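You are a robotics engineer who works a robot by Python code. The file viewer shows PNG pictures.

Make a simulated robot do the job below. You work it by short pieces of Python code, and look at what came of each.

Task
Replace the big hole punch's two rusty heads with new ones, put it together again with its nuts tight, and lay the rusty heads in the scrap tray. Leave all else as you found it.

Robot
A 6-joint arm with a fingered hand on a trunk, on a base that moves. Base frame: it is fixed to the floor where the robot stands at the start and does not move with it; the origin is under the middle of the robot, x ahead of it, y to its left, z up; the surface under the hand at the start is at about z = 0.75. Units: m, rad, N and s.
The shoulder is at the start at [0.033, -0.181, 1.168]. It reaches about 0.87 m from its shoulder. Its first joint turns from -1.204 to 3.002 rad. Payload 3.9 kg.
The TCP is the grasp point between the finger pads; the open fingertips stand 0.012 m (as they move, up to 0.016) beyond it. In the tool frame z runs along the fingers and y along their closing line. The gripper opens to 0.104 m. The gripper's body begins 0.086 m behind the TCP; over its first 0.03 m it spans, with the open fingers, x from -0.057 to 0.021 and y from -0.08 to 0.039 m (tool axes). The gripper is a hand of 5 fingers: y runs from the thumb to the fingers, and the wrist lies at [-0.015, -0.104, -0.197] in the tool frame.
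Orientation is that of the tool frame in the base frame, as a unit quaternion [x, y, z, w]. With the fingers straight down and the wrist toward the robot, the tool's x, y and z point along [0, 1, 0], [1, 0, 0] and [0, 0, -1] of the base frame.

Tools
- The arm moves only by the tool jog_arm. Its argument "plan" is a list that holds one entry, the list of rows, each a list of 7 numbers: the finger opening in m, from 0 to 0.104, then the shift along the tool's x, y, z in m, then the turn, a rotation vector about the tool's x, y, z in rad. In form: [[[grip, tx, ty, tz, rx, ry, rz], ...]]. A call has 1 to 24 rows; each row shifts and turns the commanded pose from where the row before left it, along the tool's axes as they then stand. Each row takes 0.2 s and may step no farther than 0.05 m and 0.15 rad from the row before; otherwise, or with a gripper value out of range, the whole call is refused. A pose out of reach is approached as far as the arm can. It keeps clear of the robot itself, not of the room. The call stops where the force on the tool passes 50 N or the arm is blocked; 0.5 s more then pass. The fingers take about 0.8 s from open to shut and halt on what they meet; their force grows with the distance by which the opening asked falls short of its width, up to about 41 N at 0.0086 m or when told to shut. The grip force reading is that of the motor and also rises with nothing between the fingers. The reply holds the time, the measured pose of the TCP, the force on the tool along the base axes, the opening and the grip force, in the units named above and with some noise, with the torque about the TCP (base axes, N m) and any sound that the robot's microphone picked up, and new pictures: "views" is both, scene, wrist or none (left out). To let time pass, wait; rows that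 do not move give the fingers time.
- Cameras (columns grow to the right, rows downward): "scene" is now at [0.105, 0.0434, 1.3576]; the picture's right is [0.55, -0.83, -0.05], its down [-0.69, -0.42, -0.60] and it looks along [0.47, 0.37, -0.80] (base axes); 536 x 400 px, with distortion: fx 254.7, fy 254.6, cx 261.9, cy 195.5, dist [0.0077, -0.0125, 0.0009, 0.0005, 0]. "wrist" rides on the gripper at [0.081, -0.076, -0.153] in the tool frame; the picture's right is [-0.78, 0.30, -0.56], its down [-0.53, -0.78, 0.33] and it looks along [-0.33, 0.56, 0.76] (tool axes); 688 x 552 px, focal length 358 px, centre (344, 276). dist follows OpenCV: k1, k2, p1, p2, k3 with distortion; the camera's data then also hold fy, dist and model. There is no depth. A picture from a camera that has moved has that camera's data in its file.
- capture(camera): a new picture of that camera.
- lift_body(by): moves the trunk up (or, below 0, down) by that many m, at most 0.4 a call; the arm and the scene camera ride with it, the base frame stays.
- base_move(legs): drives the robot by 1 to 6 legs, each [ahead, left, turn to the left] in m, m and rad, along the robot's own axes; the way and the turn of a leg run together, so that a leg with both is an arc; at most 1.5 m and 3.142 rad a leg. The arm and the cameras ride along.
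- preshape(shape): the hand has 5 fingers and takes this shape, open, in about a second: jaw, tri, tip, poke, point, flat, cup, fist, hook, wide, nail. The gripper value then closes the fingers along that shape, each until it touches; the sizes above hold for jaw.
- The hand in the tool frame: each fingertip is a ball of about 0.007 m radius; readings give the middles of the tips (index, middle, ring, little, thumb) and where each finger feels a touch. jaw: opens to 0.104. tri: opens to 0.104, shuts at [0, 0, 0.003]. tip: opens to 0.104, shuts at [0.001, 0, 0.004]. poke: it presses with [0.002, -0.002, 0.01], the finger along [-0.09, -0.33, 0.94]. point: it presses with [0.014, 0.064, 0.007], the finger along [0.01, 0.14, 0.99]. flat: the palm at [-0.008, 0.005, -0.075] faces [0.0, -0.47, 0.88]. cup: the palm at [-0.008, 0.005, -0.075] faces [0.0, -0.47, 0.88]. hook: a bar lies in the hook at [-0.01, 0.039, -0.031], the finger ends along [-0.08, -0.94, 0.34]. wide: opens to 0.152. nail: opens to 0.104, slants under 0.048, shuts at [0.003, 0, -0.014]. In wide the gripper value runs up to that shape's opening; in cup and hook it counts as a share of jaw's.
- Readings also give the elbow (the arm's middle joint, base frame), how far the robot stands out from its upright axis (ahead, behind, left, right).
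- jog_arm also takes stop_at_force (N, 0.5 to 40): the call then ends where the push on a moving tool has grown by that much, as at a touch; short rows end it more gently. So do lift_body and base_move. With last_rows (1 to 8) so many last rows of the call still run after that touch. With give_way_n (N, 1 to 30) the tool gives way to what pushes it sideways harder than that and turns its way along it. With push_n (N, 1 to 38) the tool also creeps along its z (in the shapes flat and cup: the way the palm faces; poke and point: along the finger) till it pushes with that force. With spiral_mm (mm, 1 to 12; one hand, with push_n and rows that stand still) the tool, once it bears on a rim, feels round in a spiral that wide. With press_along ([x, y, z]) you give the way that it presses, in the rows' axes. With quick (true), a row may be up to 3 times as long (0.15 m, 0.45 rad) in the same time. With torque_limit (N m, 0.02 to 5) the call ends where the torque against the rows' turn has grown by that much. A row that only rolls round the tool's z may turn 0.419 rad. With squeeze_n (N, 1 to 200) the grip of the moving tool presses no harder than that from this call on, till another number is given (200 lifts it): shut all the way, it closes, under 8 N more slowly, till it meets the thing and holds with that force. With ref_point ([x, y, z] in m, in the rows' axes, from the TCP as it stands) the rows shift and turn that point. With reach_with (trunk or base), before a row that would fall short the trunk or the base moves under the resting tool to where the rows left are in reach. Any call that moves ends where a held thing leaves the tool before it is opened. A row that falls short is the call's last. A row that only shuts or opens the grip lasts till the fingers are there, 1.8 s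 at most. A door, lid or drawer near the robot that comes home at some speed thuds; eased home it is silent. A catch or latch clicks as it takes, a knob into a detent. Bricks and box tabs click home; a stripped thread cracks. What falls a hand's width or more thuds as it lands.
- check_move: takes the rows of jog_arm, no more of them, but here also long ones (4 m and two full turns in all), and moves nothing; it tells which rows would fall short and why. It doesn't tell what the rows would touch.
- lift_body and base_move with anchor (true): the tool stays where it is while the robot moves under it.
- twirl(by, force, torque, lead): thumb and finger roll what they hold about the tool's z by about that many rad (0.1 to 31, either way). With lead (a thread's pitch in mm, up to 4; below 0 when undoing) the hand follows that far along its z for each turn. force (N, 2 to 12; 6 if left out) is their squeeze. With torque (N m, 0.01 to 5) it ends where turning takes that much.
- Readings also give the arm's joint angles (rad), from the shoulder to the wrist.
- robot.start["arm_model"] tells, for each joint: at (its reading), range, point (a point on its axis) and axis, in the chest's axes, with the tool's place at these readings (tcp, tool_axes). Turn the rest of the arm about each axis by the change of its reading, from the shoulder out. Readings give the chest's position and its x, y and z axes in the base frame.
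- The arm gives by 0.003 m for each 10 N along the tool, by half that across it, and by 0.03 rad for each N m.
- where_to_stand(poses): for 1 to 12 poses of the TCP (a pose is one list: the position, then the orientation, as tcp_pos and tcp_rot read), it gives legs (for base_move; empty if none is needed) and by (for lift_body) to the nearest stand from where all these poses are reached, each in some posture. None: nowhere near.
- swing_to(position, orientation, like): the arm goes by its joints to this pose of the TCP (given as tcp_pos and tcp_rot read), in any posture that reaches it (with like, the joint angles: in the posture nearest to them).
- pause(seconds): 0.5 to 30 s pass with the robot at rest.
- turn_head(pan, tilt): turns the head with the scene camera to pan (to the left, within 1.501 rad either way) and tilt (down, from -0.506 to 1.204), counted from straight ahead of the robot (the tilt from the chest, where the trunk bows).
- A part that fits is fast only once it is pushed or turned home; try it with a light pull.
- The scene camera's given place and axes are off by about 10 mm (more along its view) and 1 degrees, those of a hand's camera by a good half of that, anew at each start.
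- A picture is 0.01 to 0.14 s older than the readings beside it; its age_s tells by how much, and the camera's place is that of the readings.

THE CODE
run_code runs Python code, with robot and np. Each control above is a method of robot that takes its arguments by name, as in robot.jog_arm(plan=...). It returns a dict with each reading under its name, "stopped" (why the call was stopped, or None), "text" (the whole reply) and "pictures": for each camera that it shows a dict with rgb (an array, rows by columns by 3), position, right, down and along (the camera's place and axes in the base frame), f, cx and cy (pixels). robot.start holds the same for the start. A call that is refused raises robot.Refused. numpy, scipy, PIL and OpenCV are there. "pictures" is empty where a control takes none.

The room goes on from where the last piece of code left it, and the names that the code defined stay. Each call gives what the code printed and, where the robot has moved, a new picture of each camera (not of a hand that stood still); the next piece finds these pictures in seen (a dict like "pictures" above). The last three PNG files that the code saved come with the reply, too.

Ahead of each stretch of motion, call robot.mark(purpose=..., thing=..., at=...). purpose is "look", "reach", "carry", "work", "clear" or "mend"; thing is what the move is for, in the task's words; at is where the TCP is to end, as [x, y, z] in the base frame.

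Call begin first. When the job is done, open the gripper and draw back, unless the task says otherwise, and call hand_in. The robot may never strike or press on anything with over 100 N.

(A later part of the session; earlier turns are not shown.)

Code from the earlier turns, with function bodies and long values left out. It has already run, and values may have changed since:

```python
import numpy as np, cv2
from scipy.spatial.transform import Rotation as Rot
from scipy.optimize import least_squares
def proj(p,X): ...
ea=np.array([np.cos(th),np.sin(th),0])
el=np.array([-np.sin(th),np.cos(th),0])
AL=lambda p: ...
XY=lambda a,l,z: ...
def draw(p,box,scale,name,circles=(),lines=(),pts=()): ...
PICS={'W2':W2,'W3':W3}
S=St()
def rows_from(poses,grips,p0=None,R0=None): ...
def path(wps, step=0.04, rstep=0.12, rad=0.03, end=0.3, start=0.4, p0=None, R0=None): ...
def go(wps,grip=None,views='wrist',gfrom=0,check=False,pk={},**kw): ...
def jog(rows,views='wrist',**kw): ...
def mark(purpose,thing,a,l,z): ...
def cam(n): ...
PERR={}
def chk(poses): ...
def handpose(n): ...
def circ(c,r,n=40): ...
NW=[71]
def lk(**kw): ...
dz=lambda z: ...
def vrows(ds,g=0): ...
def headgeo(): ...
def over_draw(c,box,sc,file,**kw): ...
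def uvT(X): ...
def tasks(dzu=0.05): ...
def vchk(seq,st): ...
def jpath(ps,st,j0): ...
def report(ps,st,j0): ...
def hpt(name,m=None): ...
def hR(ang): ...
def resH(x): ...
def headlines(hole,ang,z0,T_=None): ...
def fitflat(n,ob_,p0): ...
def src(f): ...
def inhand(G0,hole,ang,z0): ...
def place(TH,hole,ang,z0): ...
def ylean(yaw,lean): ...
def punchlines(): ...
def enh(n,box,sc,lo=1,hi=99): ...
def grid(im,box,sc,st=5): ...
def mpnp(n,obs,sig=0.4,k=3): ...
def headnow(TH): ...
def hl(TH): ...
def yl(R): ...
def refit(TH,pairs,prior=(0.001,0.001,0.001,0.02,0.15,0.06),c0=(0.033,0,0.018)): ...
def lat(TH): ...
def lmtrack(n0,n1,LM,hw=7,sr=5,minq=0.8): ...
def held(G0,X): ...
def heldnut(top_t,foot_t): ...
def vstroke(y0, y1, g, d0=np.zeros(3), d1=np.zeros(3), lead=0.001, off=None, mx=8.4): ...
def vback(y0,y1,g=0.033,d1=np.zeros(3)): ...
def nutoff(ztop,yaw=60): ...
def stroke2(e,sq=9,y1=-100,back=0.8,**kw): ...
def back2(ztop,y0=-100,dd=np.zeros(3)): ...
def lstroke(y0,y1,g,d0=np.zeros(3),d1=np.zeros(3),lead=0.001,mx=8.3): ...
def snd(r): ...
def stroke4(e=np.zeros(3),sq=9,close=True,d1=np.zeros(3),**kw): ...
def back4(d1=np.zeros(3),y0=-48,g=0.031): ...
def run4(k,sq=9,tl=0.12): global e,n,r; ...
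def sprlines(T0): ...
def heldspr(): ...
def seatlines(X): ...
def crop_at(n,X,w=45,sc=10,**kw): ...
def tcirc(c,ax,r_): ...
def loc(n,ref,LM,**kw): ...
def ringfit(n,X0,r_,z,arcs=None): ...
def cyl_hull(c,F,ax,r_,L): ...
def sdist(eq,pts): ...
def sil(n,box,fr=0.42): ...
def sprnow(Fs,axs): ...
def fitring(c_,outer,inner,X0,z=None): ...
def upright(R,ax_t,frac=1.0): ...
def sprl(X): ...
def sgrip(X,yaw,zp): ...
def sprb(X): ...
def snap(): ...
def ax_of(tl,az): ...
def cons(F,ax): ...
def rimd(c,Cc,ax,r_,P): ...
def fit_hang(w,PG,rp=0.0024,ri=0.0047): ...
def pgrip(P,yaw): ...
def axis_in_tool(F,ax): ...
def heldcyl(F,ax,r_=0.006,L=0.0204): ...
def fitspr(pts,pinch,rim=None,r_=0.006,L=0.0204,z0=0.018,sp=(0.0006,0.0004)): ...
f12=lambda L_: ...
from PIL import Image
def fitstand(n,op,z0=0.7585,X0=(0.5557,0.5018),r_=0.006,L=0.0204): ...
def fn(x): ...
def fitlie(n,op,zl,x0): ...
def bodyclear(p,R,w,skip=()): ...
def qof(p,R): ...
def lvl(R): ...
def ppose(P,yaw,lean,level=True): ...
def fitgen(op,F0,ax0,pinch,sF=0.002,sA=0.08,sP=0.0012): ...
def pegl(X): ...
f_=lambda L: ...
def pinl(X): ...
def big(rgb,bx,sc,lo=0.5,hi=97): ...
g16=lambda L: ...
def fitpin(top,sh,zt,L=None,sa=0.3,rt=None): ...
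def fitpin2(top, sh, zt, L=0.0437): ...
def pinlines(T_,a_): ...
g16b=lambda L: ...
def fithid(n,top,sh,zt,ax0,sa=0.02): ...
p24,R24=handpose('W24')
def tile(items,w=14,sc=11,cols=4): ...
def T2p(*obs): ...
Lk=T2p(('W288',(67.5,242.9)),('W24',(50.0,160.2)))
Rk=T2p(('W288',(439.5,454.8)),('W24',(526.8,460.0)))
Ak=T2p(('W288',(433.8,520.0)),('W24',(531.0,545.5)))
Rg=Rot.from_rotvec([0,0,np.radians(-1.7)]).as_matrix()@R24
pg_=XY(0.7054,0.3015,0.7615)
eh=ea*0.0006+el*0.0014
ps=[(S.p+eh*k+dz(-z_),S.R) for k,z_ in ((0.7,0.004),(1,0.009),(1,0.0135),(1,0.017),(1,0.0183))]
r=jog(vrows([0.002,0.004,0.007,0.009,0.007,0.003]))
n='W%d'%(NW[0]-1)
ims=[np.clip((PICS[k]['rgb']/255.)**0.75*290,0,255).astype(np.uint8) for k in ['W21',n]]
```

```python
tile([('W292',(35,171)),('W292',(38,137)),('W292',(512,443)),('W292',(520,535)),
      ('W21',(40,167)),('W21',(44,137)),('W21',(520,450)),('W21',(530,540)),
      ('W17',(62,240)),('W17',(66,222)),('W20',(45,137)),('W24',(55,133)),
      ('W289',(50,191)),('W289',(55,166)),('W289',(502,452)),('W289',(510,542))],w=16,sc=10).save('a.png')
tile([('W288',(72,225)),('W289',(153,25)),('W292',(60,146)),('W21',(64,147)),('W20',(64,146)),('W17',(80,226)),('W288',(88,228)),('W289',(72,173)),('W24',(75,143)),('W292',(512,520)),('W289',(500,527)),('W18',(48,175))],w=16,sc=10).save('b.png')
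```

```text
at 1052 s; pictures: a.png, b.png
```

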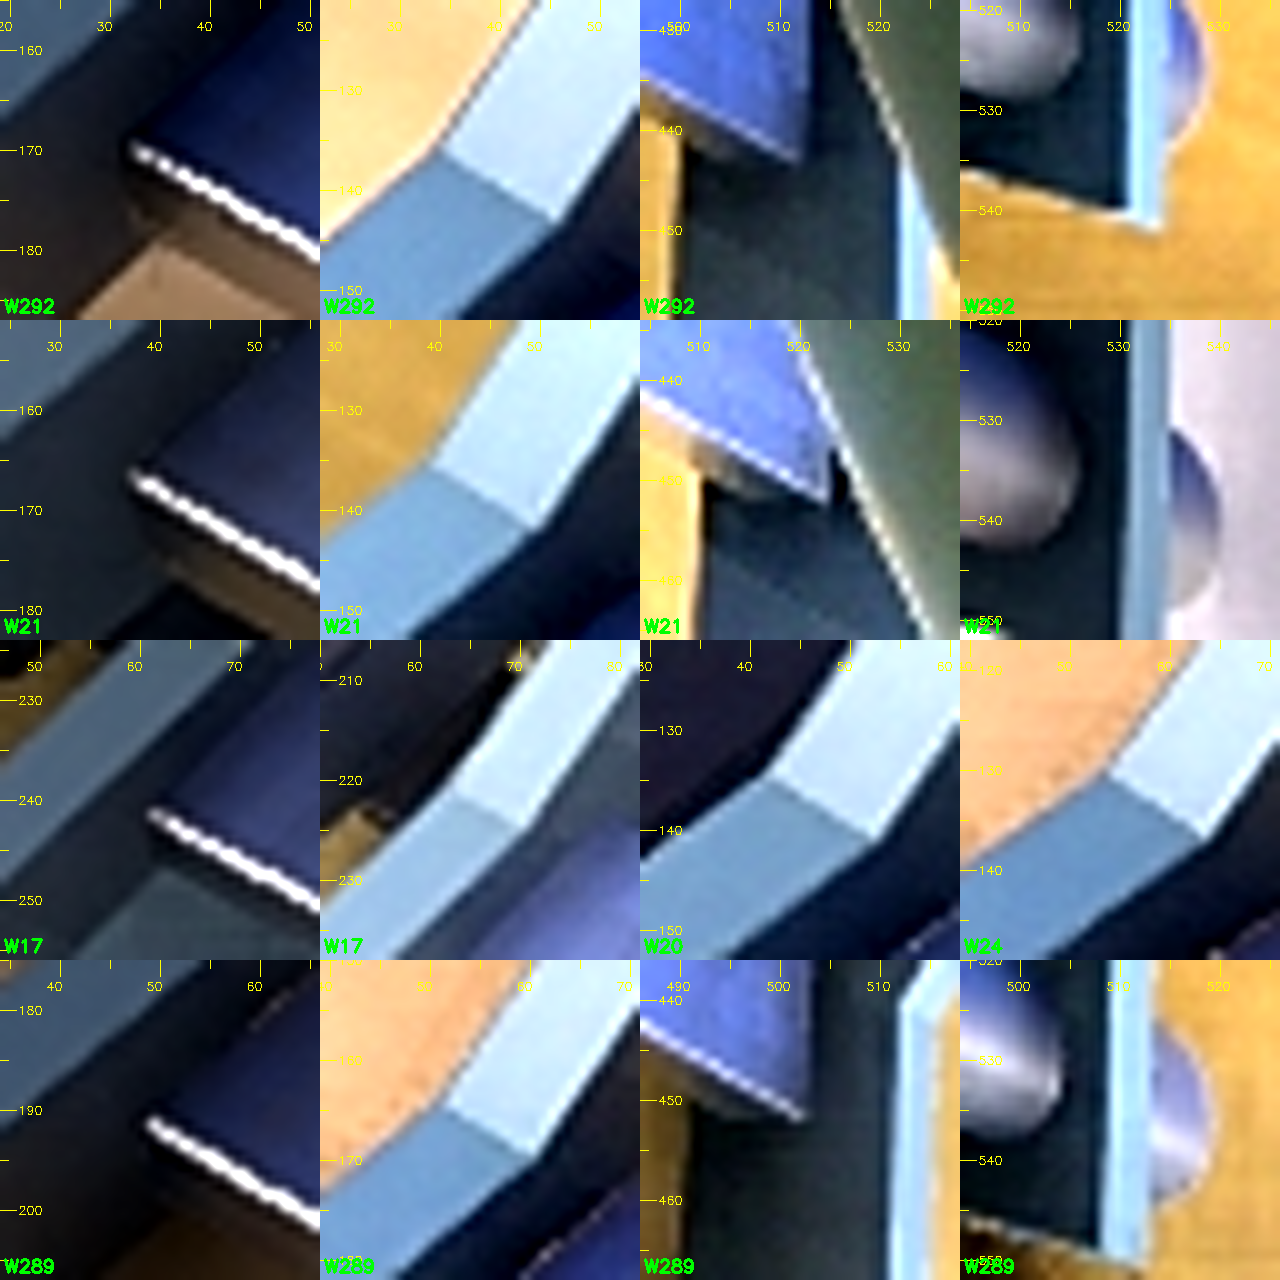

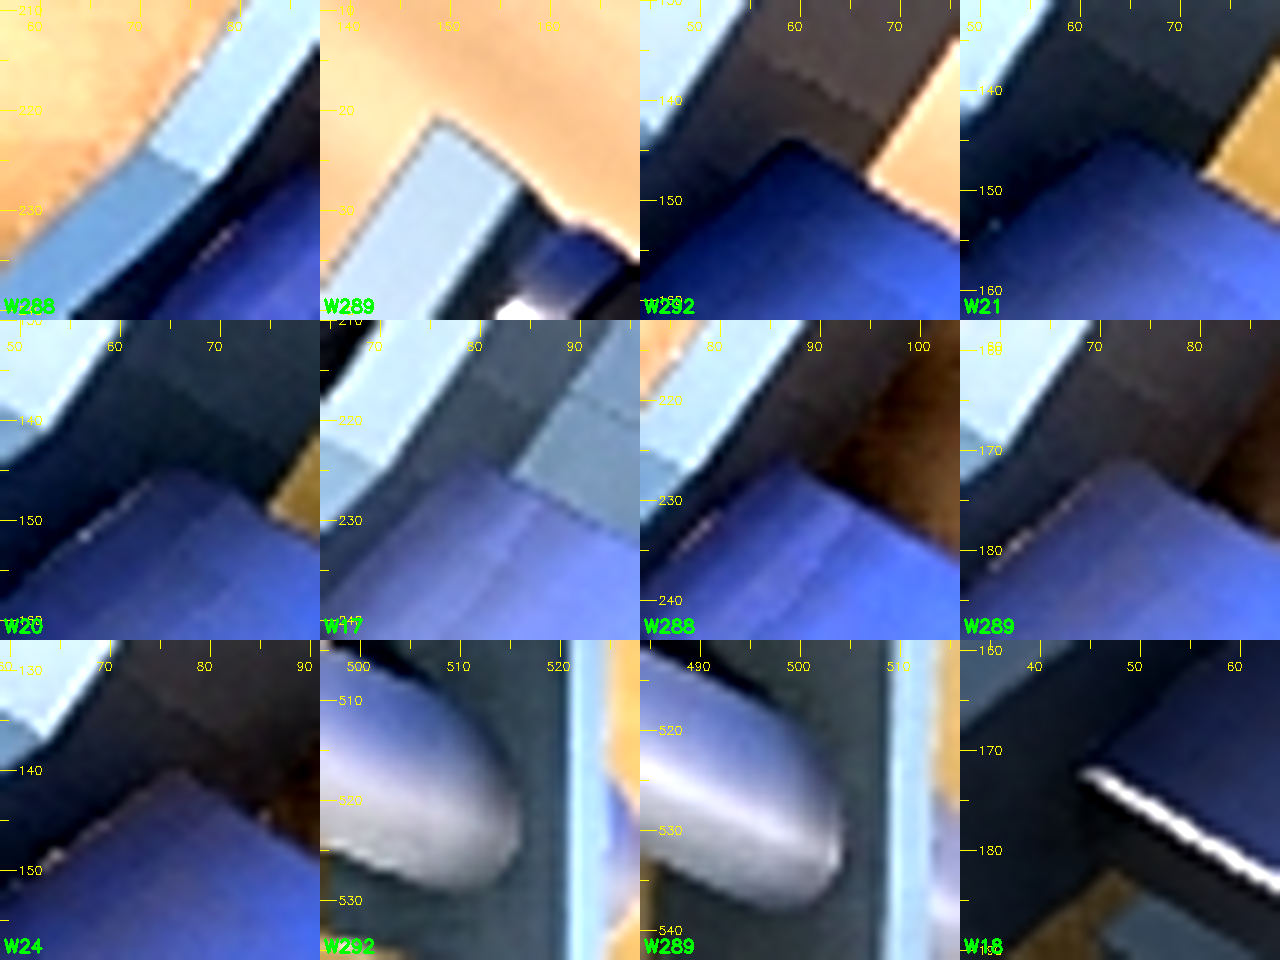

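```python
FE={'L':dict(W17=(60.7,241.1),W20=(39.2,165.2),W21=(37.3,166.3),W24=(50.0,160.2),W288=(67.5,242.9),W289=(48.5,190.8),W292=(32.0,169.5)),
'KO':dict(W17=(63.0,220.8),W20=(41.8,134.6),W21=(39.0,135.3),W24=(53.6,130.4),W288=(70.8,223.8),W289=(51.1,164.2),W292=(33.7,135.6)),
'KI':dict(W17=(70.4,225.0),W20=(52.6,141.2),W21=(49.8,141.9),W24=(63.9,137.0),W288=(77.7,227.2),W289=(60.3,169.8),W292=(45.6,143.2)),
'R':dict(W17=(440.5,444.9),W21=(523.0,452.4),W24=(526.8,460.0),W288=(439.5,454.8),W289=(502.6,452.0),W292=(511.8,443.3)),
'PR':dict(W17=(442.3,526.0),W288=(438.8,537.0),W289=(512.3,551.0),W292=(524.0,542.2)),
'AX':dict(W17=(437.0,510.5),W20=(534.2,540),W21=(526.0,534.5),W24=(531.0,545.5),W288=(433.8,520),W289=(504.3,531.5),W292=(516.0,521.8)),
'HO':dict(W17=(140.5,109.8),W288=(148.8,116.2),W289=(148.7,20.6)),'HI':dict(W17=(146.7,114.0),W288=(154.6,120.8),W289=(157.4,27.6))}
names=list(FE);C0=XY(0.584,0.059,0.835)
M0={'L':(0.577,0.202,0.838),'KO':(0.583,0.206,0.846),'KI':(0.583,0.202,0.846),'R':(0.577,-0.084,0.838),'PR':(0.525,-0.088,0.846),'AX':(0.533,-0.084,0.842),'HO':(0.648,0.206,0.881),'HI':(0.648,0.202,0.881)}
views=['W17','W20','W21','W24','W288','W289','W292'];grp={'W17':None,'W20':None,'W24':0,'W288':0,'W289':0,'W21':1,'W292':2}
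CM={n:cam(n) for n in views}
def tf(x,X): return C0+x[:3]+Rot.from_rotvec(x[3:]).as_matrix()@(X-C0)
def fnb(x):
    M={k:XY(*x[3*i:3*i+3]) for i,k in enumerate(names)};m={k:x[3*i:3*i+3] for i,k in enumerate(names)};o=3*len(names);P=x[o:o+18].reshape(3,6);E=x[o+18:].reshape(-1,6);res=[]
    for k in names:
        for n,uv in FE[k].items():
            X=M[k] if grp[n] is None else tf(P[grp[n]],M[k]);e=E[views.index(n)];p_=handp[n]
            X=p_+e[:3]+Rot.from_rotvec(e[3:]).as_matrix()@(X-p_)
            res+=list((proj(CM[n],X)[0]-uv)/(0.7 if k=='AX' else 0.35))
    res+=list((E[:,:3]/0.0008).ravel())+list((E[:,3:]/0.002).ravel())
    res+=[(m['L'][0]-m['R'][0])/0.0006,(m['L'][2]-m['R'][2])/0.0004,(m['L'][1]-m['KI'][1])/0.0002,(m['L'][1]-m['HI'][1])/0.0003,(m['KO'][1]-m['HO'][1])/0.0003,(m['KO'][2]-m['KI'][2])/0.0002,(m['KO'][0]-m['KI'][0])/0.0002,(m['HO'][2]-m['HI'][2])/0.0002,(m['R'][1]-m['AX'][1])/0.0003,((m['KO'][1]-m['KI'][1])-(m['R'][1]-m['PR'][1]))/0.0003,(m['L'][2]-0.838)/0.002,(m['PR'][2]-m['KO'][2])/0.002]
    return np.array(res)
handp={n:handpose(n)[0] for n in views}
x0=np.r_[np.ravel([M0[k] for k in names]),XY(0.706,0.302,0.762)-C0,0,0,0,0,0,0.032,0,0,0,XY(0.706,0.302,0.794)-C0,0,0,0,np.zeros(6*len(views))]
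sb=least_squares(fnb,x0,x_scale=0.001);x=sb.x;print('rms',np.std(sb.fun).round(2))
LMOD={k:XY(*x[3*i:3*i+3]) for i,k in enumerate(names)};print({k:AL(v).tolist() for k,v in LMOD.items()})
P=x[3*len(names):3*len(names)+18].reshape(3,6)
for nm_,p_ in zip(['park','W21','W292'],P): print(nm_,AL(C0+p_[:3]),np.degrees(AL(p_[3:])).round(2))
print((x[3*len(names)+18:].reshape(-1,6)*1000).round(1))
```

```text
rms 0.42
{'L': [0.5767260584642635, 0.20192279520200332, 0.8369031586107182], 'KO': [0.5840010200614851, 0.20554540553937958, 0.8440482393584138], 'KI': [0.5840094991343742, 0.2019918043649055, 0.8440422417442197], 'R': [0.5763238859230466, -0.08176441674230882, 0.8367965536309987], 'PR': [0.5244637095570628, -0.08531823931654962, 0.8443149911381009], 'AX': [0.53287650075054, -0.08179653206413812, 0.8411151530243124], 'HO': [0.6414639840697515, 0.2055688140879293, 0.8825874613063862], 'HI': [0.6414198098686777, 0.20206990555703006, 0.8825616799198679]}
park [0.7073 0.3005 0.7635] [ 1.63 -0.28 -1.36]
W21 [0.5862 0.0592 0.8658] [ 0.8  -3.04  0.43]
W292 [0.7063 0.2996 0.7945] [ 6.64 -2.1   1.57]
[[ 0.  -0.5  0.  -0.4  0.1 -0.3]
 [-0.   0.5 -0.2  0.3 -0.  -0.3]
 [-0.  -0.  -0.   0.   0.  -0. ]
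 [-0.1  0.1 -0.3  0.2 -0.1  0.5]
 [-0.2  0.3  0.3  0.5  0.  -0.2]
 [ 0.3 -0.3 -0.  -0.5  0.1 -0.3]
 [ 0.   0.   0.   0.   0.  -0. ]]
at 1052 s; pictures: none, as the robot has not moved
```

```python
def leverfit(n,obs,x0=None):
    c=cam(n);p_,R_=handpose(n)
    def fn(x): return np.concatenate([(proj(c,tf(x,LMOD[k]))[0]-uv)/(0.7 if k=='AX' else 0.35) for k,uv in obs.items()])
    s_=least_squares(fn,np.r_[p_-C0,0,0,0] if x0 is None else x0,x_scale=[.001]*3+[.01]*3);x=s_.x
    sd=np.sqrt(np.diag(np.linalg.inv(s_.jac.T@s_.jac)))
    print('lever centre',AL(C0+x[:3]),'rot',np.degrees(AL(x[3:])).round(2),'sd',(sd[:3]*1000).round(1),np.degrees(sd[3:]).round(2),'rms',np.std(s_.fun).round(2))
    Rl=Rot.from_rotvec(x[3:]).as_matrix();return R_.T@(C0+x[:3]-p_),R_.T@Rl
ct,Rlt=leverfit('W292',{k:v['W292'] for k,v in FE.items() if 'W292' in v})
def leverpose(d):  # hand pose for the lever at its seat + d
    R_=Rlt.T;return (C0+d-R_@ct,R_)
hv=leverpose(el*-0.0008+dz(0.021));print(AL(hv[0]),yl(hv[1]),AL(hv[1][:,2]))
Rh=hv[1]
wps=[(XY(0.700,0.295,0.868),Rh),(XY(0.60,0.085,0.878),Rh),hv]
pk=dict(step=0.025,rstep=0.04,rad=0.03,start=0.25,end=0.17)
ps=path(wps,**pk);print(len(ps),[AL(p_) for p_,_ in ps]);print(chk(ps)['text'][:40])
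```

```text
lever centre [0.7063 0.2996 0.7945] rot [ 6.64 -2.1   1.57] sd [0.2 0.7 0.6] [0.42 0.33 0.17] rms 0.69
[0.5831 0.061  0.8547] (np.float64(-2.9), np.float64(4.2)) [-0.0429 -0.0705 -0.9966]
18 [array([0.705 , 0.3019, 0.7992]), array([0.7042, 0.3007, 0.8107]), array([0.7029, 0.299 , 0.8279]), array([0.7006, 0.2953, 0.8503]), array([0.6932, 0.2806, 0.8666]), array([0.683 , 0.2593, 0.8697]), array([0.6727, 0.2377, 0.8707]), array([0.6624, 0.2161, 0.8718]), array([0.6521, 0.1945, 0.8728]), array([0.6418, 0.1729, 0.8738]), array([0.6316, 0.1513, 0.8748]), array([0.6213, 0.1297, 0.8759]), array([0.611 , 0.1081, 0.8768]), array([0.6018, 0.09  , 0.8752]), array([0.5942, 0.0768, 0.8697]), array([0.5886, 0.0688, 0.8623]), array([0.585 , 0.0636, 0.8573]), array([0.5831, 0.061 , 0.8547])]
every row is in reach
fingertips at the
at 1052 s; pictures: scene, wrist
```

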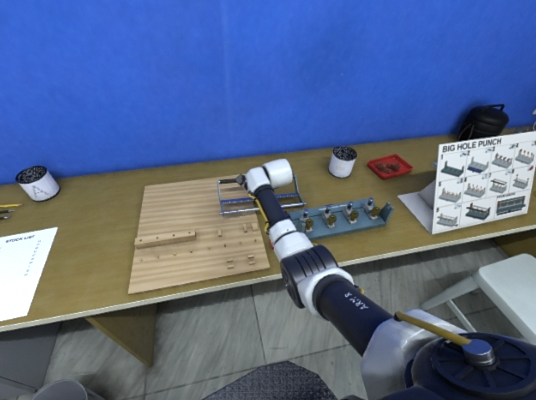

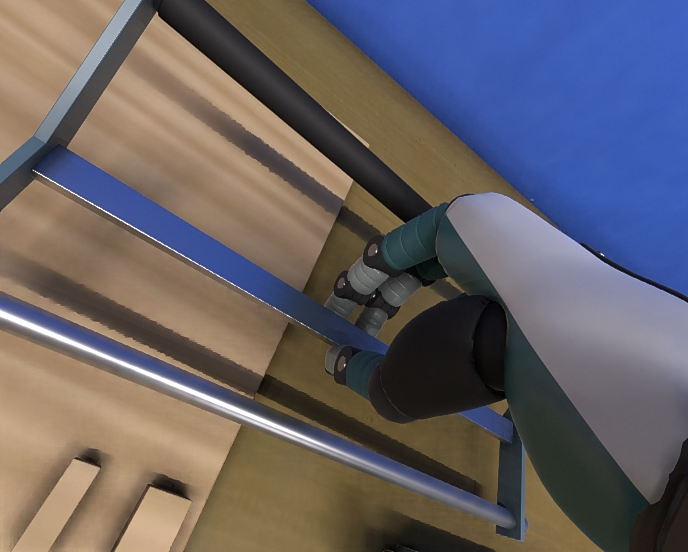

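```python
hv=leverpose(el*-0.0008+dz(0.030))
wps=[(XY(0.700,0.295,0.872),Rh),(XY(0.598,0.082,0.884),Rh),hv]
r=go(wps,pk=pk)
_=lk();n='W%d'%(NW[0]-1);print(n,r['fingertips'])
def levpred(n):
    p_,R_=handpose(n);return {k:proj(cam(n),p_+R_@(ct+Rlt@(v-C0)))[0] for k,v in LMOD.items()}
pr=levpred(n);print({k:v.round(1).tolist() for k,v in pr.items()})
tile([(n,pr[k]) for k in ('L','KO','R','PR')],w=16,sc=10).save('a.png')
over_draw(cam(n),(0,0,688,552),1.5,'b.png',lines=punchlines())
```

```text
t 1056.1 stop stopped in row 18: the held thing left the tool; the commanded pose is now the measured one | al [0.5871 0.0698 0.8728] d [ 1.  -0.8 -0.2] yaw -2.4 tilt [-0.037 -0.044] F [ 0.9  0.6 -3.3] T [0.06 0.   0.08] w 0.0011 gf 28.0 q [0.295, 0.794, 0.0, 1.564, 0.604, -1.234, 0.236]
   > touch: [-, [-0.0104, 0.0161, -0.0189], -, -, [-0.0001, -0.003, -0.0369]]
   > stopped in row 18: the held thing left the tool; the commanded pose is now the measured one
  look W293 2 pts; perr [0. 0. 0.] [0. 0. 0.] hand [0.5874 0.0698 0.8727] tilt [-0.0371 -0.0435] yaw -2.36
W293 [[0.0046, -0.0042, -0.0015], [-0.01, -0.0069, -0.0053], [-0.0254, -0.0041, -0.0646], [-0.0371, -0.0045, -0.071], [-0.0035, 0.011, -0.0051]]
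{'L': [31.5, 169.1], 'KO': [33.8, 135.9], 'KI': [45.9, 143.3], 'R': [511.9, 443.5], 'PR': [524.0, 542.0], 'AX': [515.8, 522.1], 'HO': [154.6, -43.2], 'HI': [165.0, -33.6]}
at 1056 s; pictures: scene, wrist, a.png, b.png
```

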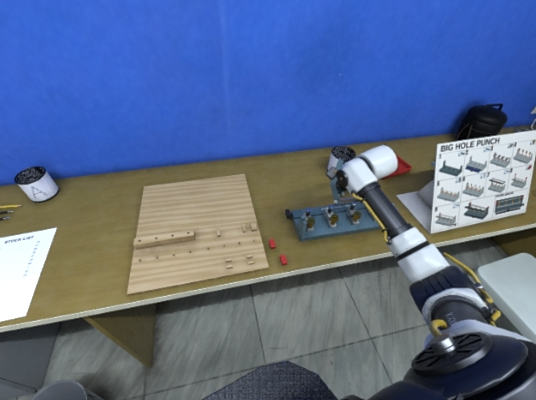

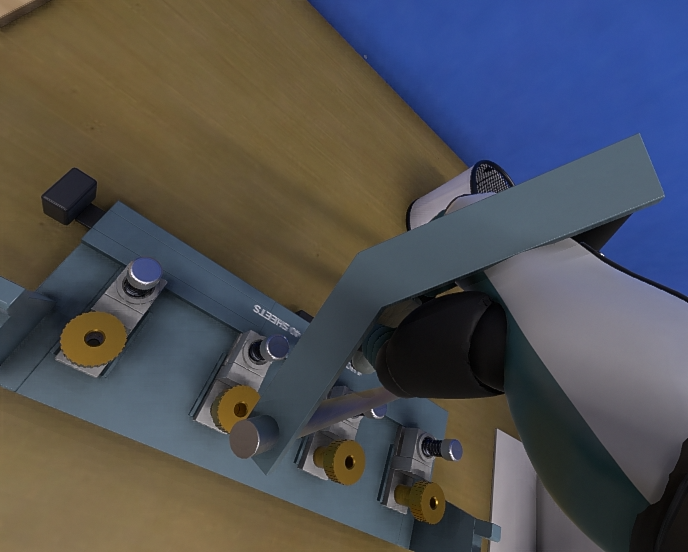

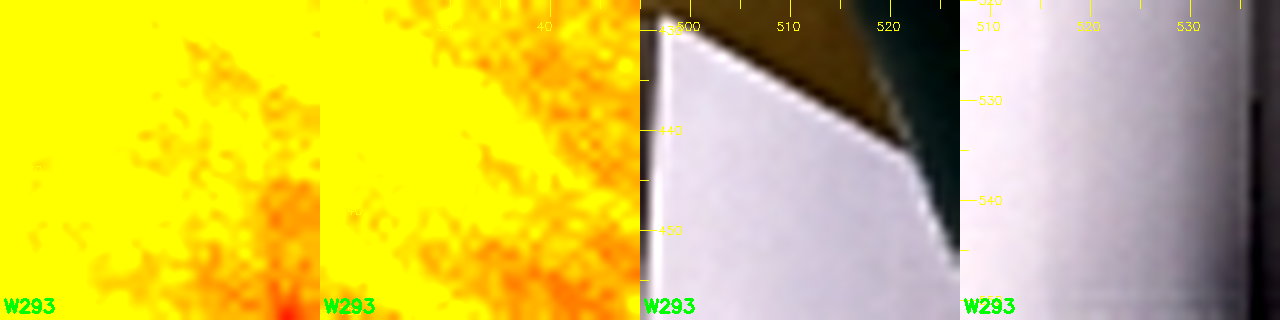

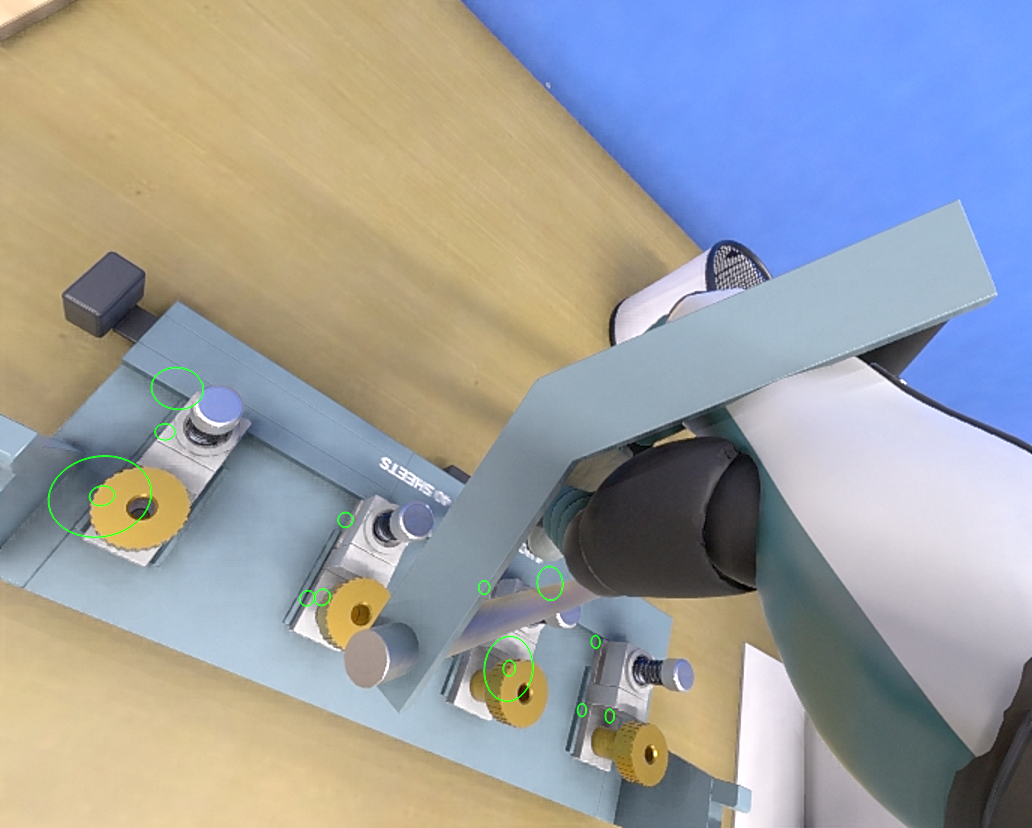

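```python
print(r['text'])
n=snap();print(n)
acc=np.mean([robot.capture(camera='scene')['pictures']['scene']['rgb'].astype(float) for _ in range(5)],0)
SCN=robot.capture(camera='scene')['pictures']['scene']
Image.fromarray(np.clip((acc/255)**0.8*280,0,255).astype(np.uint8)).crop((260,120,430,270)).resize((1190,1050),Image.BICUBIC).save('a.png')
Image.fromarray(np.clip((PICS[n]['rgb']/255.)**0.7*300,0,255).astype(np.uint8)).resize((1376,1104),Image.BICUBIC).save('b.png')
```

```text
clock: 1056.1
tcp_pos: [0.554, 0.2092, 0.8726]
tcp_rot: [0.631, 0.775, -0.028, 0.006]
force: [0.7, 0.8, -3.3]
ft_torque: [0.06, 0.02, 0.08]
grip_width: 0.0011
grip_force: 28.0
shape: tri
fingertips: [[0.0046, -0.0042, -0.0015], [-0.01, -0.0069, -0.0053], [-0.0254, -0.0041, -0.0646], [-0.0371, -0.0045, -0.071], [-0.0035, 0.011, -0.0051]]
touch: [-, [-0.0104, 0.0161, -0.0189], -, -, [-0.0001, -0.003, -0.0369]]
joint angles: [0.295, 0.794, 0.0, 1.564, 0.604, -1.234, 0.236]
elbow: [0.1556, 0.1358, 1.0091]
joints allow a turn about the tool's z of: [2.094, -1.222]
trunk travel left (down, up): [-0.334, 0.123]
robot x, y, heading: [-0.1257, 0.4615, 0.45]
stands out: [0.548, 0.32, 0.284, 0.586]
chest position: [-0.1394, 0.4506, 1.23]
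chest axes: [[0.8993, 0.4353, -0.0427], [-0.4355, 0.9002, 0.0041], [0.0402, 0.015, 0.9991]]
head pan, tilt: [-0.449, 0.75]
stopped in row 18: the held thing left the tool; the commanded pose is now the measured one
W294
at 1056 s; pictures: a.png, b.png
```

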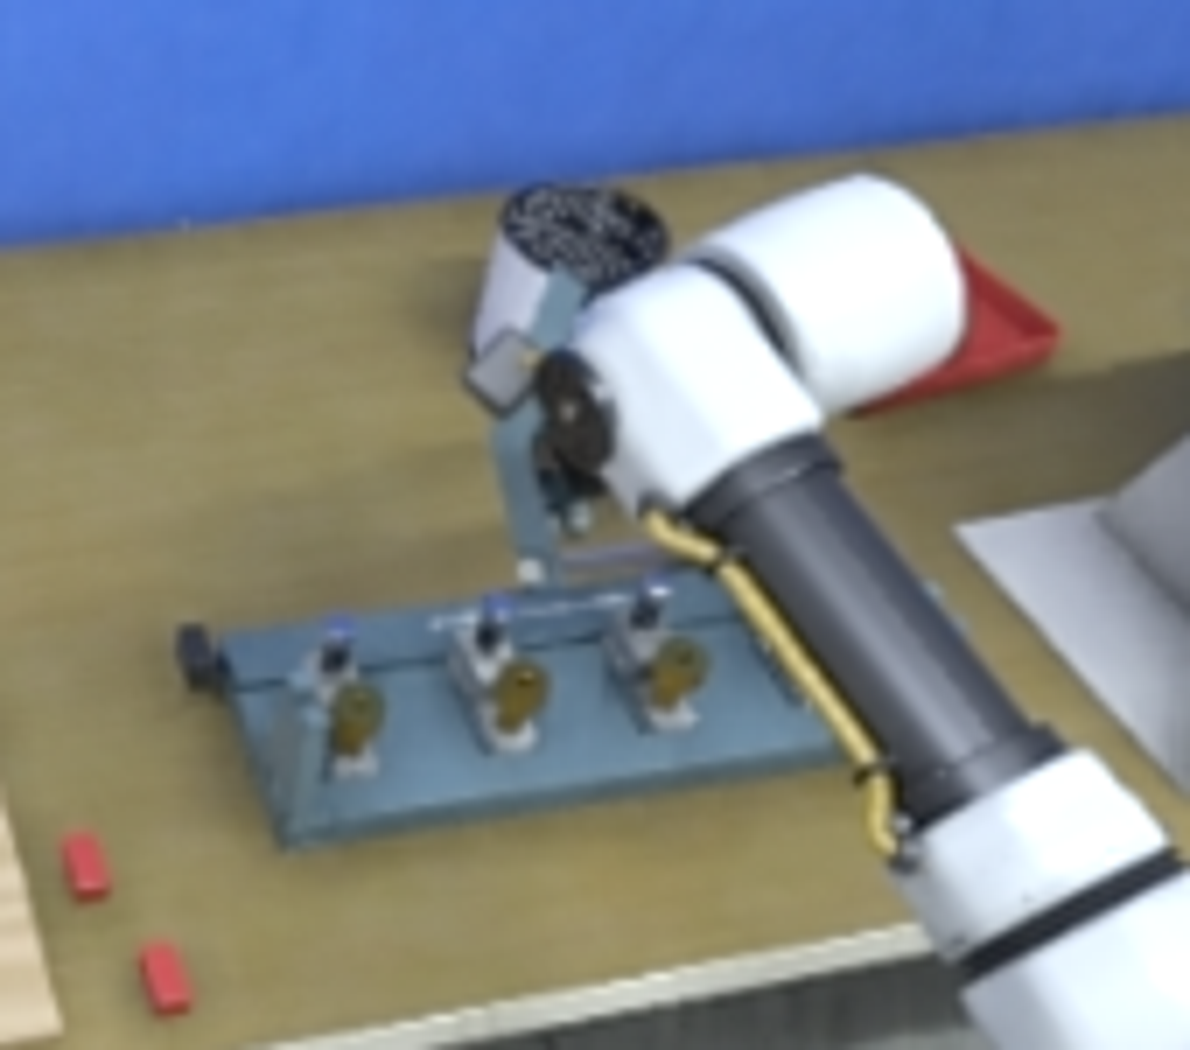

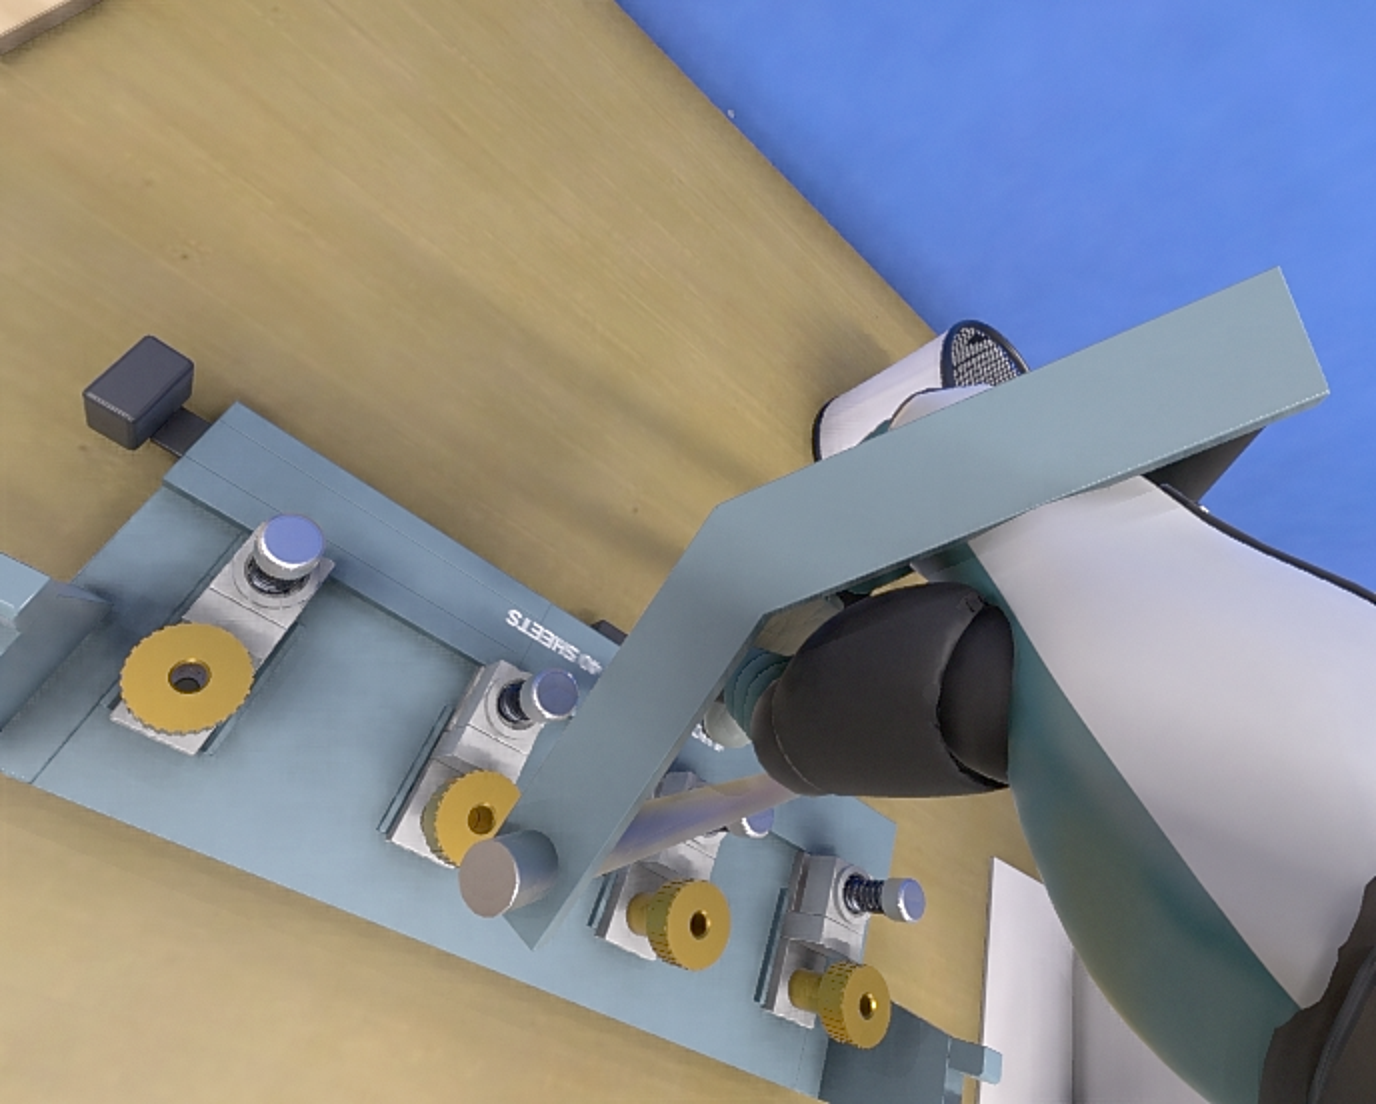

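```python
tile([('W294',(640,134)),('W294',(664,196)),('W294',(359,253)),('W294',(382,307)),('W294',(266,472)),('W294',(246,438)),('W294',(310,420)),('W294',(390,394))],w=24,sc=7).save('a.png')
tile([('W294',(94,339)),('W294',(145,272)),('W294',(350,462)),('W294',(433,502)),('W294',(452,450)),('W294',(120,202)),('W294',(447,412)),('W294',(240,410))],w=24,sc=7).save('b.png')
```

```text
at 1056 s; pictures: a.png, b.png
```

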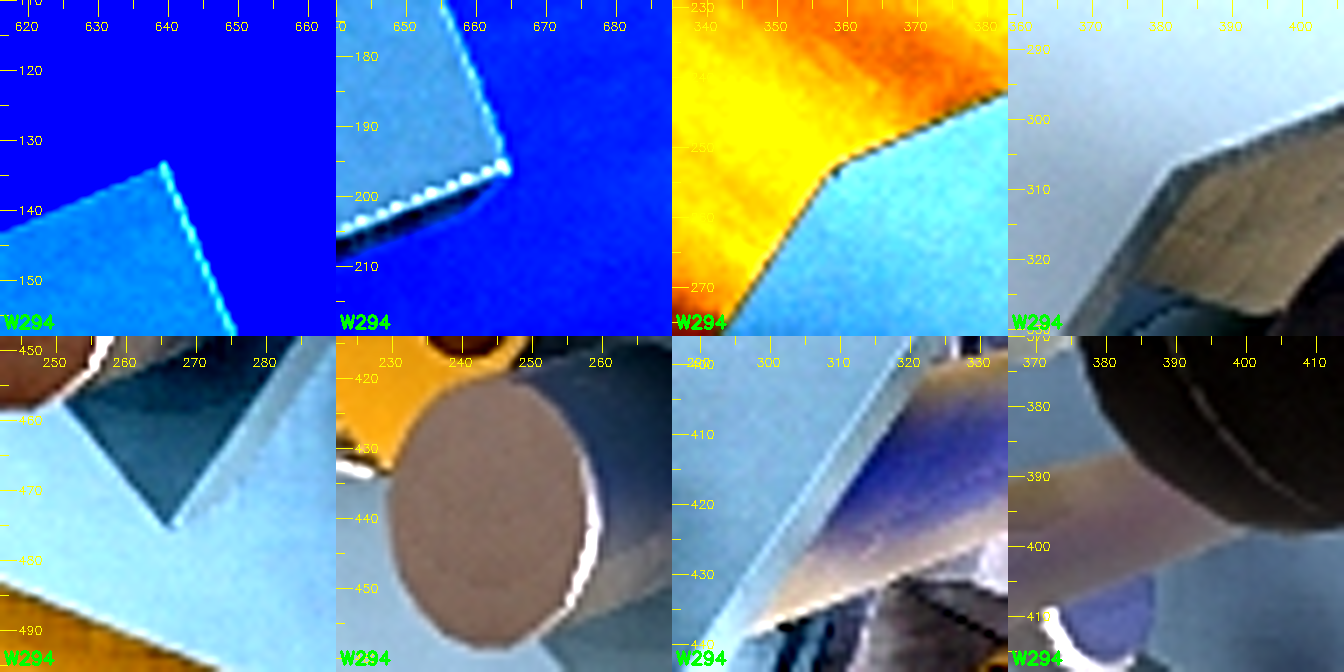

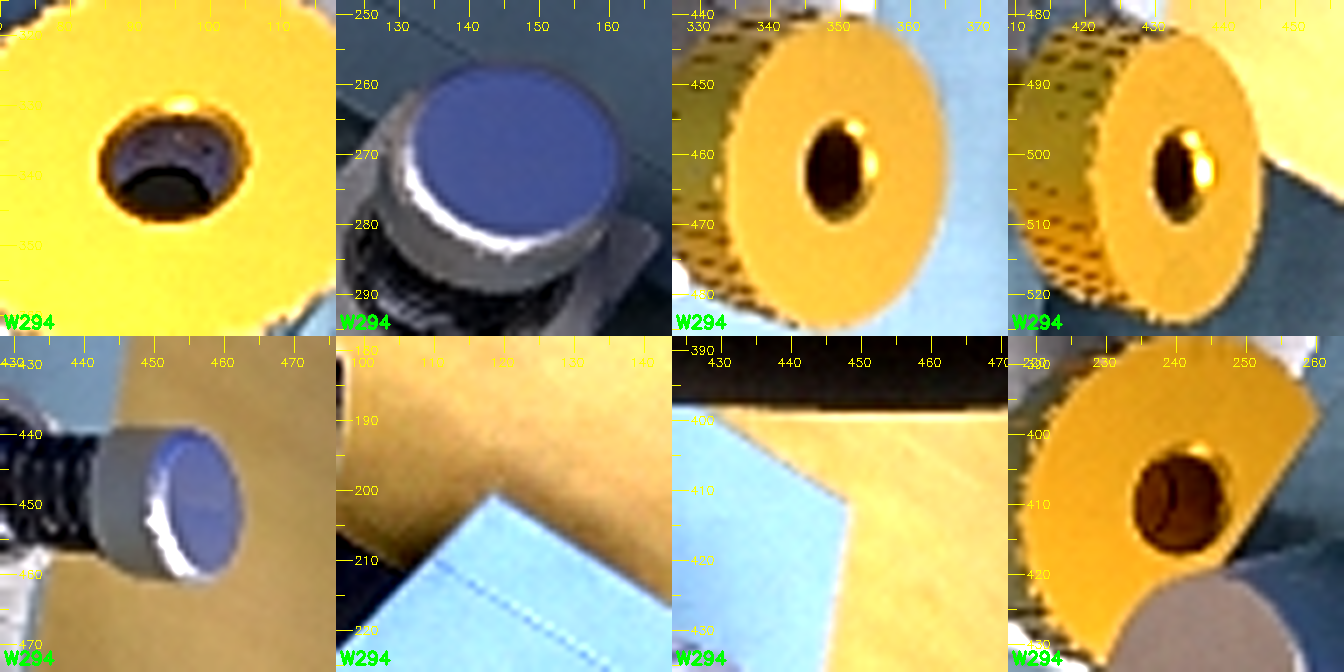

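```python
c=cam('W294');print(PERR.get('W294'),AL(handpose('W294')[0]))
PM_={'n1':(XY(0.5475,0.179,0.816),(94.8,338.0)),'p1':(XY(0.5835,0.179,0.829),(146.8,269.5)),'n3':(XY(0.5479,0.0193,0.816),(349.8,462.2)),'n4':(XY(0.548,-0.0607,0.816),(433.8,502.7)),'p4':(XY(0.5844,-0.0608,0.829),(457.3,449.3)),'n2':(XY(0.5478,0.099,0.816),(241.2,409.0)),'lr':(XY(0.6285,-0.1005,0.780),(448.5,412.3))}
def pmove(x,X): return C0+Rot.from_rotvec([0,0,x[2]]).as_matrix()@(X-C0)+ea*x[0]+el*x[1]
s_=least_squares(lambda x:np.concatenate([proj(c,pmove(x,X))[0]-uv for X,uv in PM_.values()]),[0,0,0],x_scale=[.001,.001,.01]);PD_=s_.x
print('punch shift',(s_.x[:2]*1000).round(1),np.degrees(s_.x[2]).round(2),s_.fun.round(1))
# lever
lo=0.2055
def lm(y):
    w=y[0];KOa,KOz=0.5840,0.84405;HOa,HOz=0.64146,0.88259
    u=np.array([HOa-KOa,HOz-KOz]);u/=np.linalg.norm(u);nrm=np.array([u[1],-u[0]]);ang=np.arctan2(u[1],u[0])
    return {'HO':XY(HOa,lo,HOz),'KO':XY(KOa,lo,KOz),'HB':XY(HOa+nrm[0]*w,lo,HOz+nrm[1]*w),'KB':XY(KOa+w*np.tan(ang/2),lo,KOz-w),'FB':XY(0.5245,lo,KOz-w),'ST':XY(0.5335,y[1],KOz-w/2)}
ob_={'HO':(639.6,132.8),'HB':(664.8,195.6),'KO':(358.5,252.7),'KB':(381.5,306.5),'FB':(266.3,475.3),'ST':(244.3,439.2)}
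axe=np.array([(322,400.5),(378,386.5),(297,438.8),(334,424.5),(366,411.5),(399,398.5)])
def fnl(x):
    M=lm(x[6:]);res=[(proj(c,tf(x[:6],M[k]))[0]-uv)/0.7 for k,uv in ob_.items()]
    A_=tf(x[:6],XY(0.5335,0.21,0.84405-x[6]/2));B_=tf(x[:6],XY(0.5335,-0.09,0.84405-x[6]/2));d=(B_-A_)/0.3
    return np.r_[np.concatenate(res),sdist(cyl_hull(c,A_,d,0.005,0.3),axe)/0.7,(x[6]-0.014)/0.002,(x[7]-0.2155)/0.003]
best=None
for rv in ([0.7,0,0.5],[0.6,-0.3,0.6],[0.9,0.3,0.3]):
    s_=least_squares(fnl,np.r_[XY(0.64,0.0,0.85)-C0,ea*rv[0]+el*rv[1]+dz(rv[2]),0.014,0.2155],x_scale=[.001]*3+[.01]*3+[.001]*2)
    if best is None or s_.cost<best.cost: best=s_
xl=best.x;print(best.cost,best.fun.round(1),xl[6:]);print('centre',AL(C0+xl[:3]),'rot',np.degrees(AL(xl[3:6])))
W_=xl[6];zc=0.84405-W_/2
KP={'axleL':XY(0.5335,0.2155,zc),'axleR':XY(0.5335,-0.0953,zc),'barL':XY(0.584,0.202,0.8335),'barR':XY(0.584,-0.082,0.8335),'hanL':XY(0.640,0.2055,0.873),'hanR':XY(0.640,-0.0853,0.873)}
for k,v in lm(xl[6:]).items():
    if k!='ST': KP[k+'L']=v;KP[k+'R']=v-el*0.2908
for k,v in KP.items():
    X=tf(xl[:6],v);print(k,AL(X),'tool',(S.R.T@(X-S.p)*1000).round(0))
```

```text
None [0.5874 0.0698 0.8727]
punch shift [ -4.7 -12.7] -2.9 [ 0.2  0.  -0.4  0.6  0.  -0.9  0.  -0.6 -0.6  1.1  0.3 -0.3 -0.2  0.5]
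388.2808346677268 [ -9.4   6.9  10.   -7.   -5.4  11.7   8.   -3.7  -1.9   2.2  -1.3  -4.2  -4.   -0.8   0.3   0.8   0.4   0.6 -14.2   0. ] [-0.0144  0.2156]
centre [0.6342 0.018  0.8621] rot [ 40.8875 -34.2893  12.5997]
axleL [0.5258 0.1237 0.9282] tool [ 49. -66. -55.]
axleR [ 0.6456 -0.1069  0.7577] tool [-169.   69.  120.]
barL [0.5798 0.1251 0.9397] tool [ 52. -12. -69.]
barR [ 0.6893 -0.0856  0.7839] tool [-147.  111.   92.]
hanL [0.6066 0.1006 0.9979] tool [  26.   13. -127.]
hanR [ 0.7187 -0.1151  0.8384] tool [-178.  140.   37.]
HOL [0.6035 0.0942 1.0045] tool [  19.   10. -133.]
HOR [ 0.7157 -0.1215  0.845 ] tool [-185.  137.   31.]
KOL [0.5738 0.1206 0.9479] tool [ 47. -18. -77.]
KOR [ 0.6859 -0.0951  0.7884] tool [-157.  108.   88.]
HBL [0.5918 0.0862 1.007 ] tool [  11.   -1. -135.]
HBR [ 0.7039 -0.1295  0.8475] tool [-193.  125.   30.]
KBL [0.5639 0.111  0.954 ] tool [ 36. -28. -82.]
KBR [ 0.676  -0.1048  0.7945] tool [-167.   98.   82.]
FBL [0.5192 0.1115 0.9218] tool [ 37. -72. -48.]
FBR [ 0.6313 -0.1042  0.7623] tool [-167.   55.  116.]
at 1056 s; pictures: none, as the robot has not moved
```

```python
def lm(y):
    w=y[0];KOa,KOz=0.5840,0.84405;HOa,HOz=0.64146,0.88259
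    u=np.array([HOa-KOa,HOz-KOz]);u/=np.linalg.norm(u);nrm=np.array([u[1],-u[0]]);ang=np.arctan2(u[1],u[0])
    return {'HO':XY(HOa,lo,HOz),'KO':XY(KOa,lo,KOz),'HB':XY(HOa+nrm[0]*w,lo,HOz+nrm[1]*w),'KB':XY(KOa+w*np.tan(ang/2),lo,KOz-w),'FT':XY(0.5245,lo,0.8443),'FB':XY(0.5245,lo,KOz-w),'ST':XY(0.5335,y[1],KOz-w/2)}
ob_={'HB':(639.6,132.8),'HO':(664.8,195.6),'KB':(358.5,252.7),'KO':(381.5,306.5),'FT':(266.3,475.3),'ST':(244.3,439.2)}
s_=least_squares(fnl,np.r_[xl[:6],0.014,0.2155],x_scale=[.001]*3+[.01]*3+[.001]*2);xl=s_.x
print(s_.cost,s_.fun.round(1),xl[6:]);print('centre',AL(C0+xl[:3]),'rot',np.degrees(AL(xl[3:6])),'sd',(np.sqrt(np.diag(np.linalg.inv(s_.jac.T@s_.jac)))*[1000,1000,1000,57,57,57,1000,1000]).round(1))
W_=xl[6];zc=0.84405-W_/2
KP={'axleL':XY(0.5335,0.2155,zc),'axleR':XY(0.5335,-0.0953,zc),'barL':XY(0.584,0.202,0.8335),'barR':XY(0.584,-0.082,0.8335),'hanL':XY(0.640,0.2055,0.873),'hanR':XY(0.640,-0.0853,0.873)}
for k,v in lm(xl[6:]).items():
    if k!='ST': KP[k+'L']=v;KP[k+'R']=v-el*0.2908
for k,v in KP.items():
    X=tf(xl[:6],v);print(k,AL(X),'tool',(S.R.T@(X-S.p)*1000).round(0))
Rl=Rot.from_rotvec(xl[3:6]).as_matrix();print('lever axes a,l,z in world',AL(Rl@ea),AL(Rl@el),AL(Rl[:,2]))
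def levlines(x):
    g=lambda k:tf(x,KP[k]);L=[[g('axleL'),g('axleR')],[g('barL'),g('barR')],[g('hanL'),g('hanR')]]
    for sd in 'LR': L.append([g(k+sd) for k in ('FT','KO','HO','HB','KB','FB','FT')])
    return [np.array([p*(1-t)+q*t for p,q in zip(l_[:-1],l_[1:]) for t in np.linspace(0,1,6)]) for l_ in L]
over_draw(c,(0,0,688,552),1.6,'b.png',lines=levlines(xl[:6]))
print(SCN.keys())
im=draw(SCN,(260,120,430,270),7,'a.png',lines=levlines(xl[:6])+[circ(pmove(PD_,XY(0.5475,l,0.816)),0.0123) for l in (0.179,0.099,0.0195)])
```

```text
261.40776488514183 [-9.7  6.  10.3 -5.9 -5.7 10.7  7.7 -3.7 -1.3  1.8 -1.  -3.4 -1.8  0.5  1.7  1.8  1.   0.8  0.9 -0. ] [0.0157 0.2155]
centre [0.6285 0.004  0.8648] rot [ 40.3295 -34.8799  12.9088] sd [0.4 0.4 0.5 0.2 0.2 0.2 0.2 0.4]
axleL [0.5262 0.1204 0.9197] tool [ 46. -65. -47.]
axleR [ 0.6476 -0.1118  0.7526] tool [-174.   72.  126.]
barL [0.5733 0.1118 0.9408] tool [ 38. -18. -69.]
barR [ 0.6843 -0.1004  0.7881] tool [-162.  107.   88.]
hanL [0.5994 0.0878 0.9996] tool [  13.    7. -128.]
hanR [ 0.713  -0.1294  0.8432] tool [-193.  135.   33.]
HOL [0.5963 0.0814 1.0062] tool [   6.    4. -134.]
HOR [ 0.7099 -0.1358  0.8498] tool [-199.  132.   27.]
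KOL [0.5672 0.1074 0.949 ] tool [ 33. -24. -77.]
KOR [ 0.6809 -0.1099  0.7926] tool [-172.  104.   84.]
HBL [0.6091 0.0901 1.0035] tool [  15.   16. -132.]
HBR [ 0.7228 -0.1272  0.8472] tool [-190.  144.   29.]
KBL [0.5781 0.1178 0.9424] tool [ 44. -14. -71.]
KBR [ 0.6917 -0.0994  0.786 ] tool [-161.  114.   90.]
FTL [0.5192 0.1076 0.9138] tool [ 33. -71. -40.]
FTR [ 0.6328 -0.1097  0.7575] tool [-172.   57.  121.]
FBL [0.5263 0.1182 0.9043] tool [ 44. -64. -31.]
FBR [ 0.64   -0.0991  0.7479] tool [-161.   64.  130.]
lever axes a,l,z in world [ 0.8049 -0.006   0.5933] [-0.3908  0.7471  0.5377] [-0.4465 -0.6646  0.5991]
dict_keys(['position', 'right', 'down', 'along', 'f', 'cx', 'cy', 'fy', 'dist', 'model', 'age_s', 'rgb'])
at 1056 s; pictures: b.png, a.png
```

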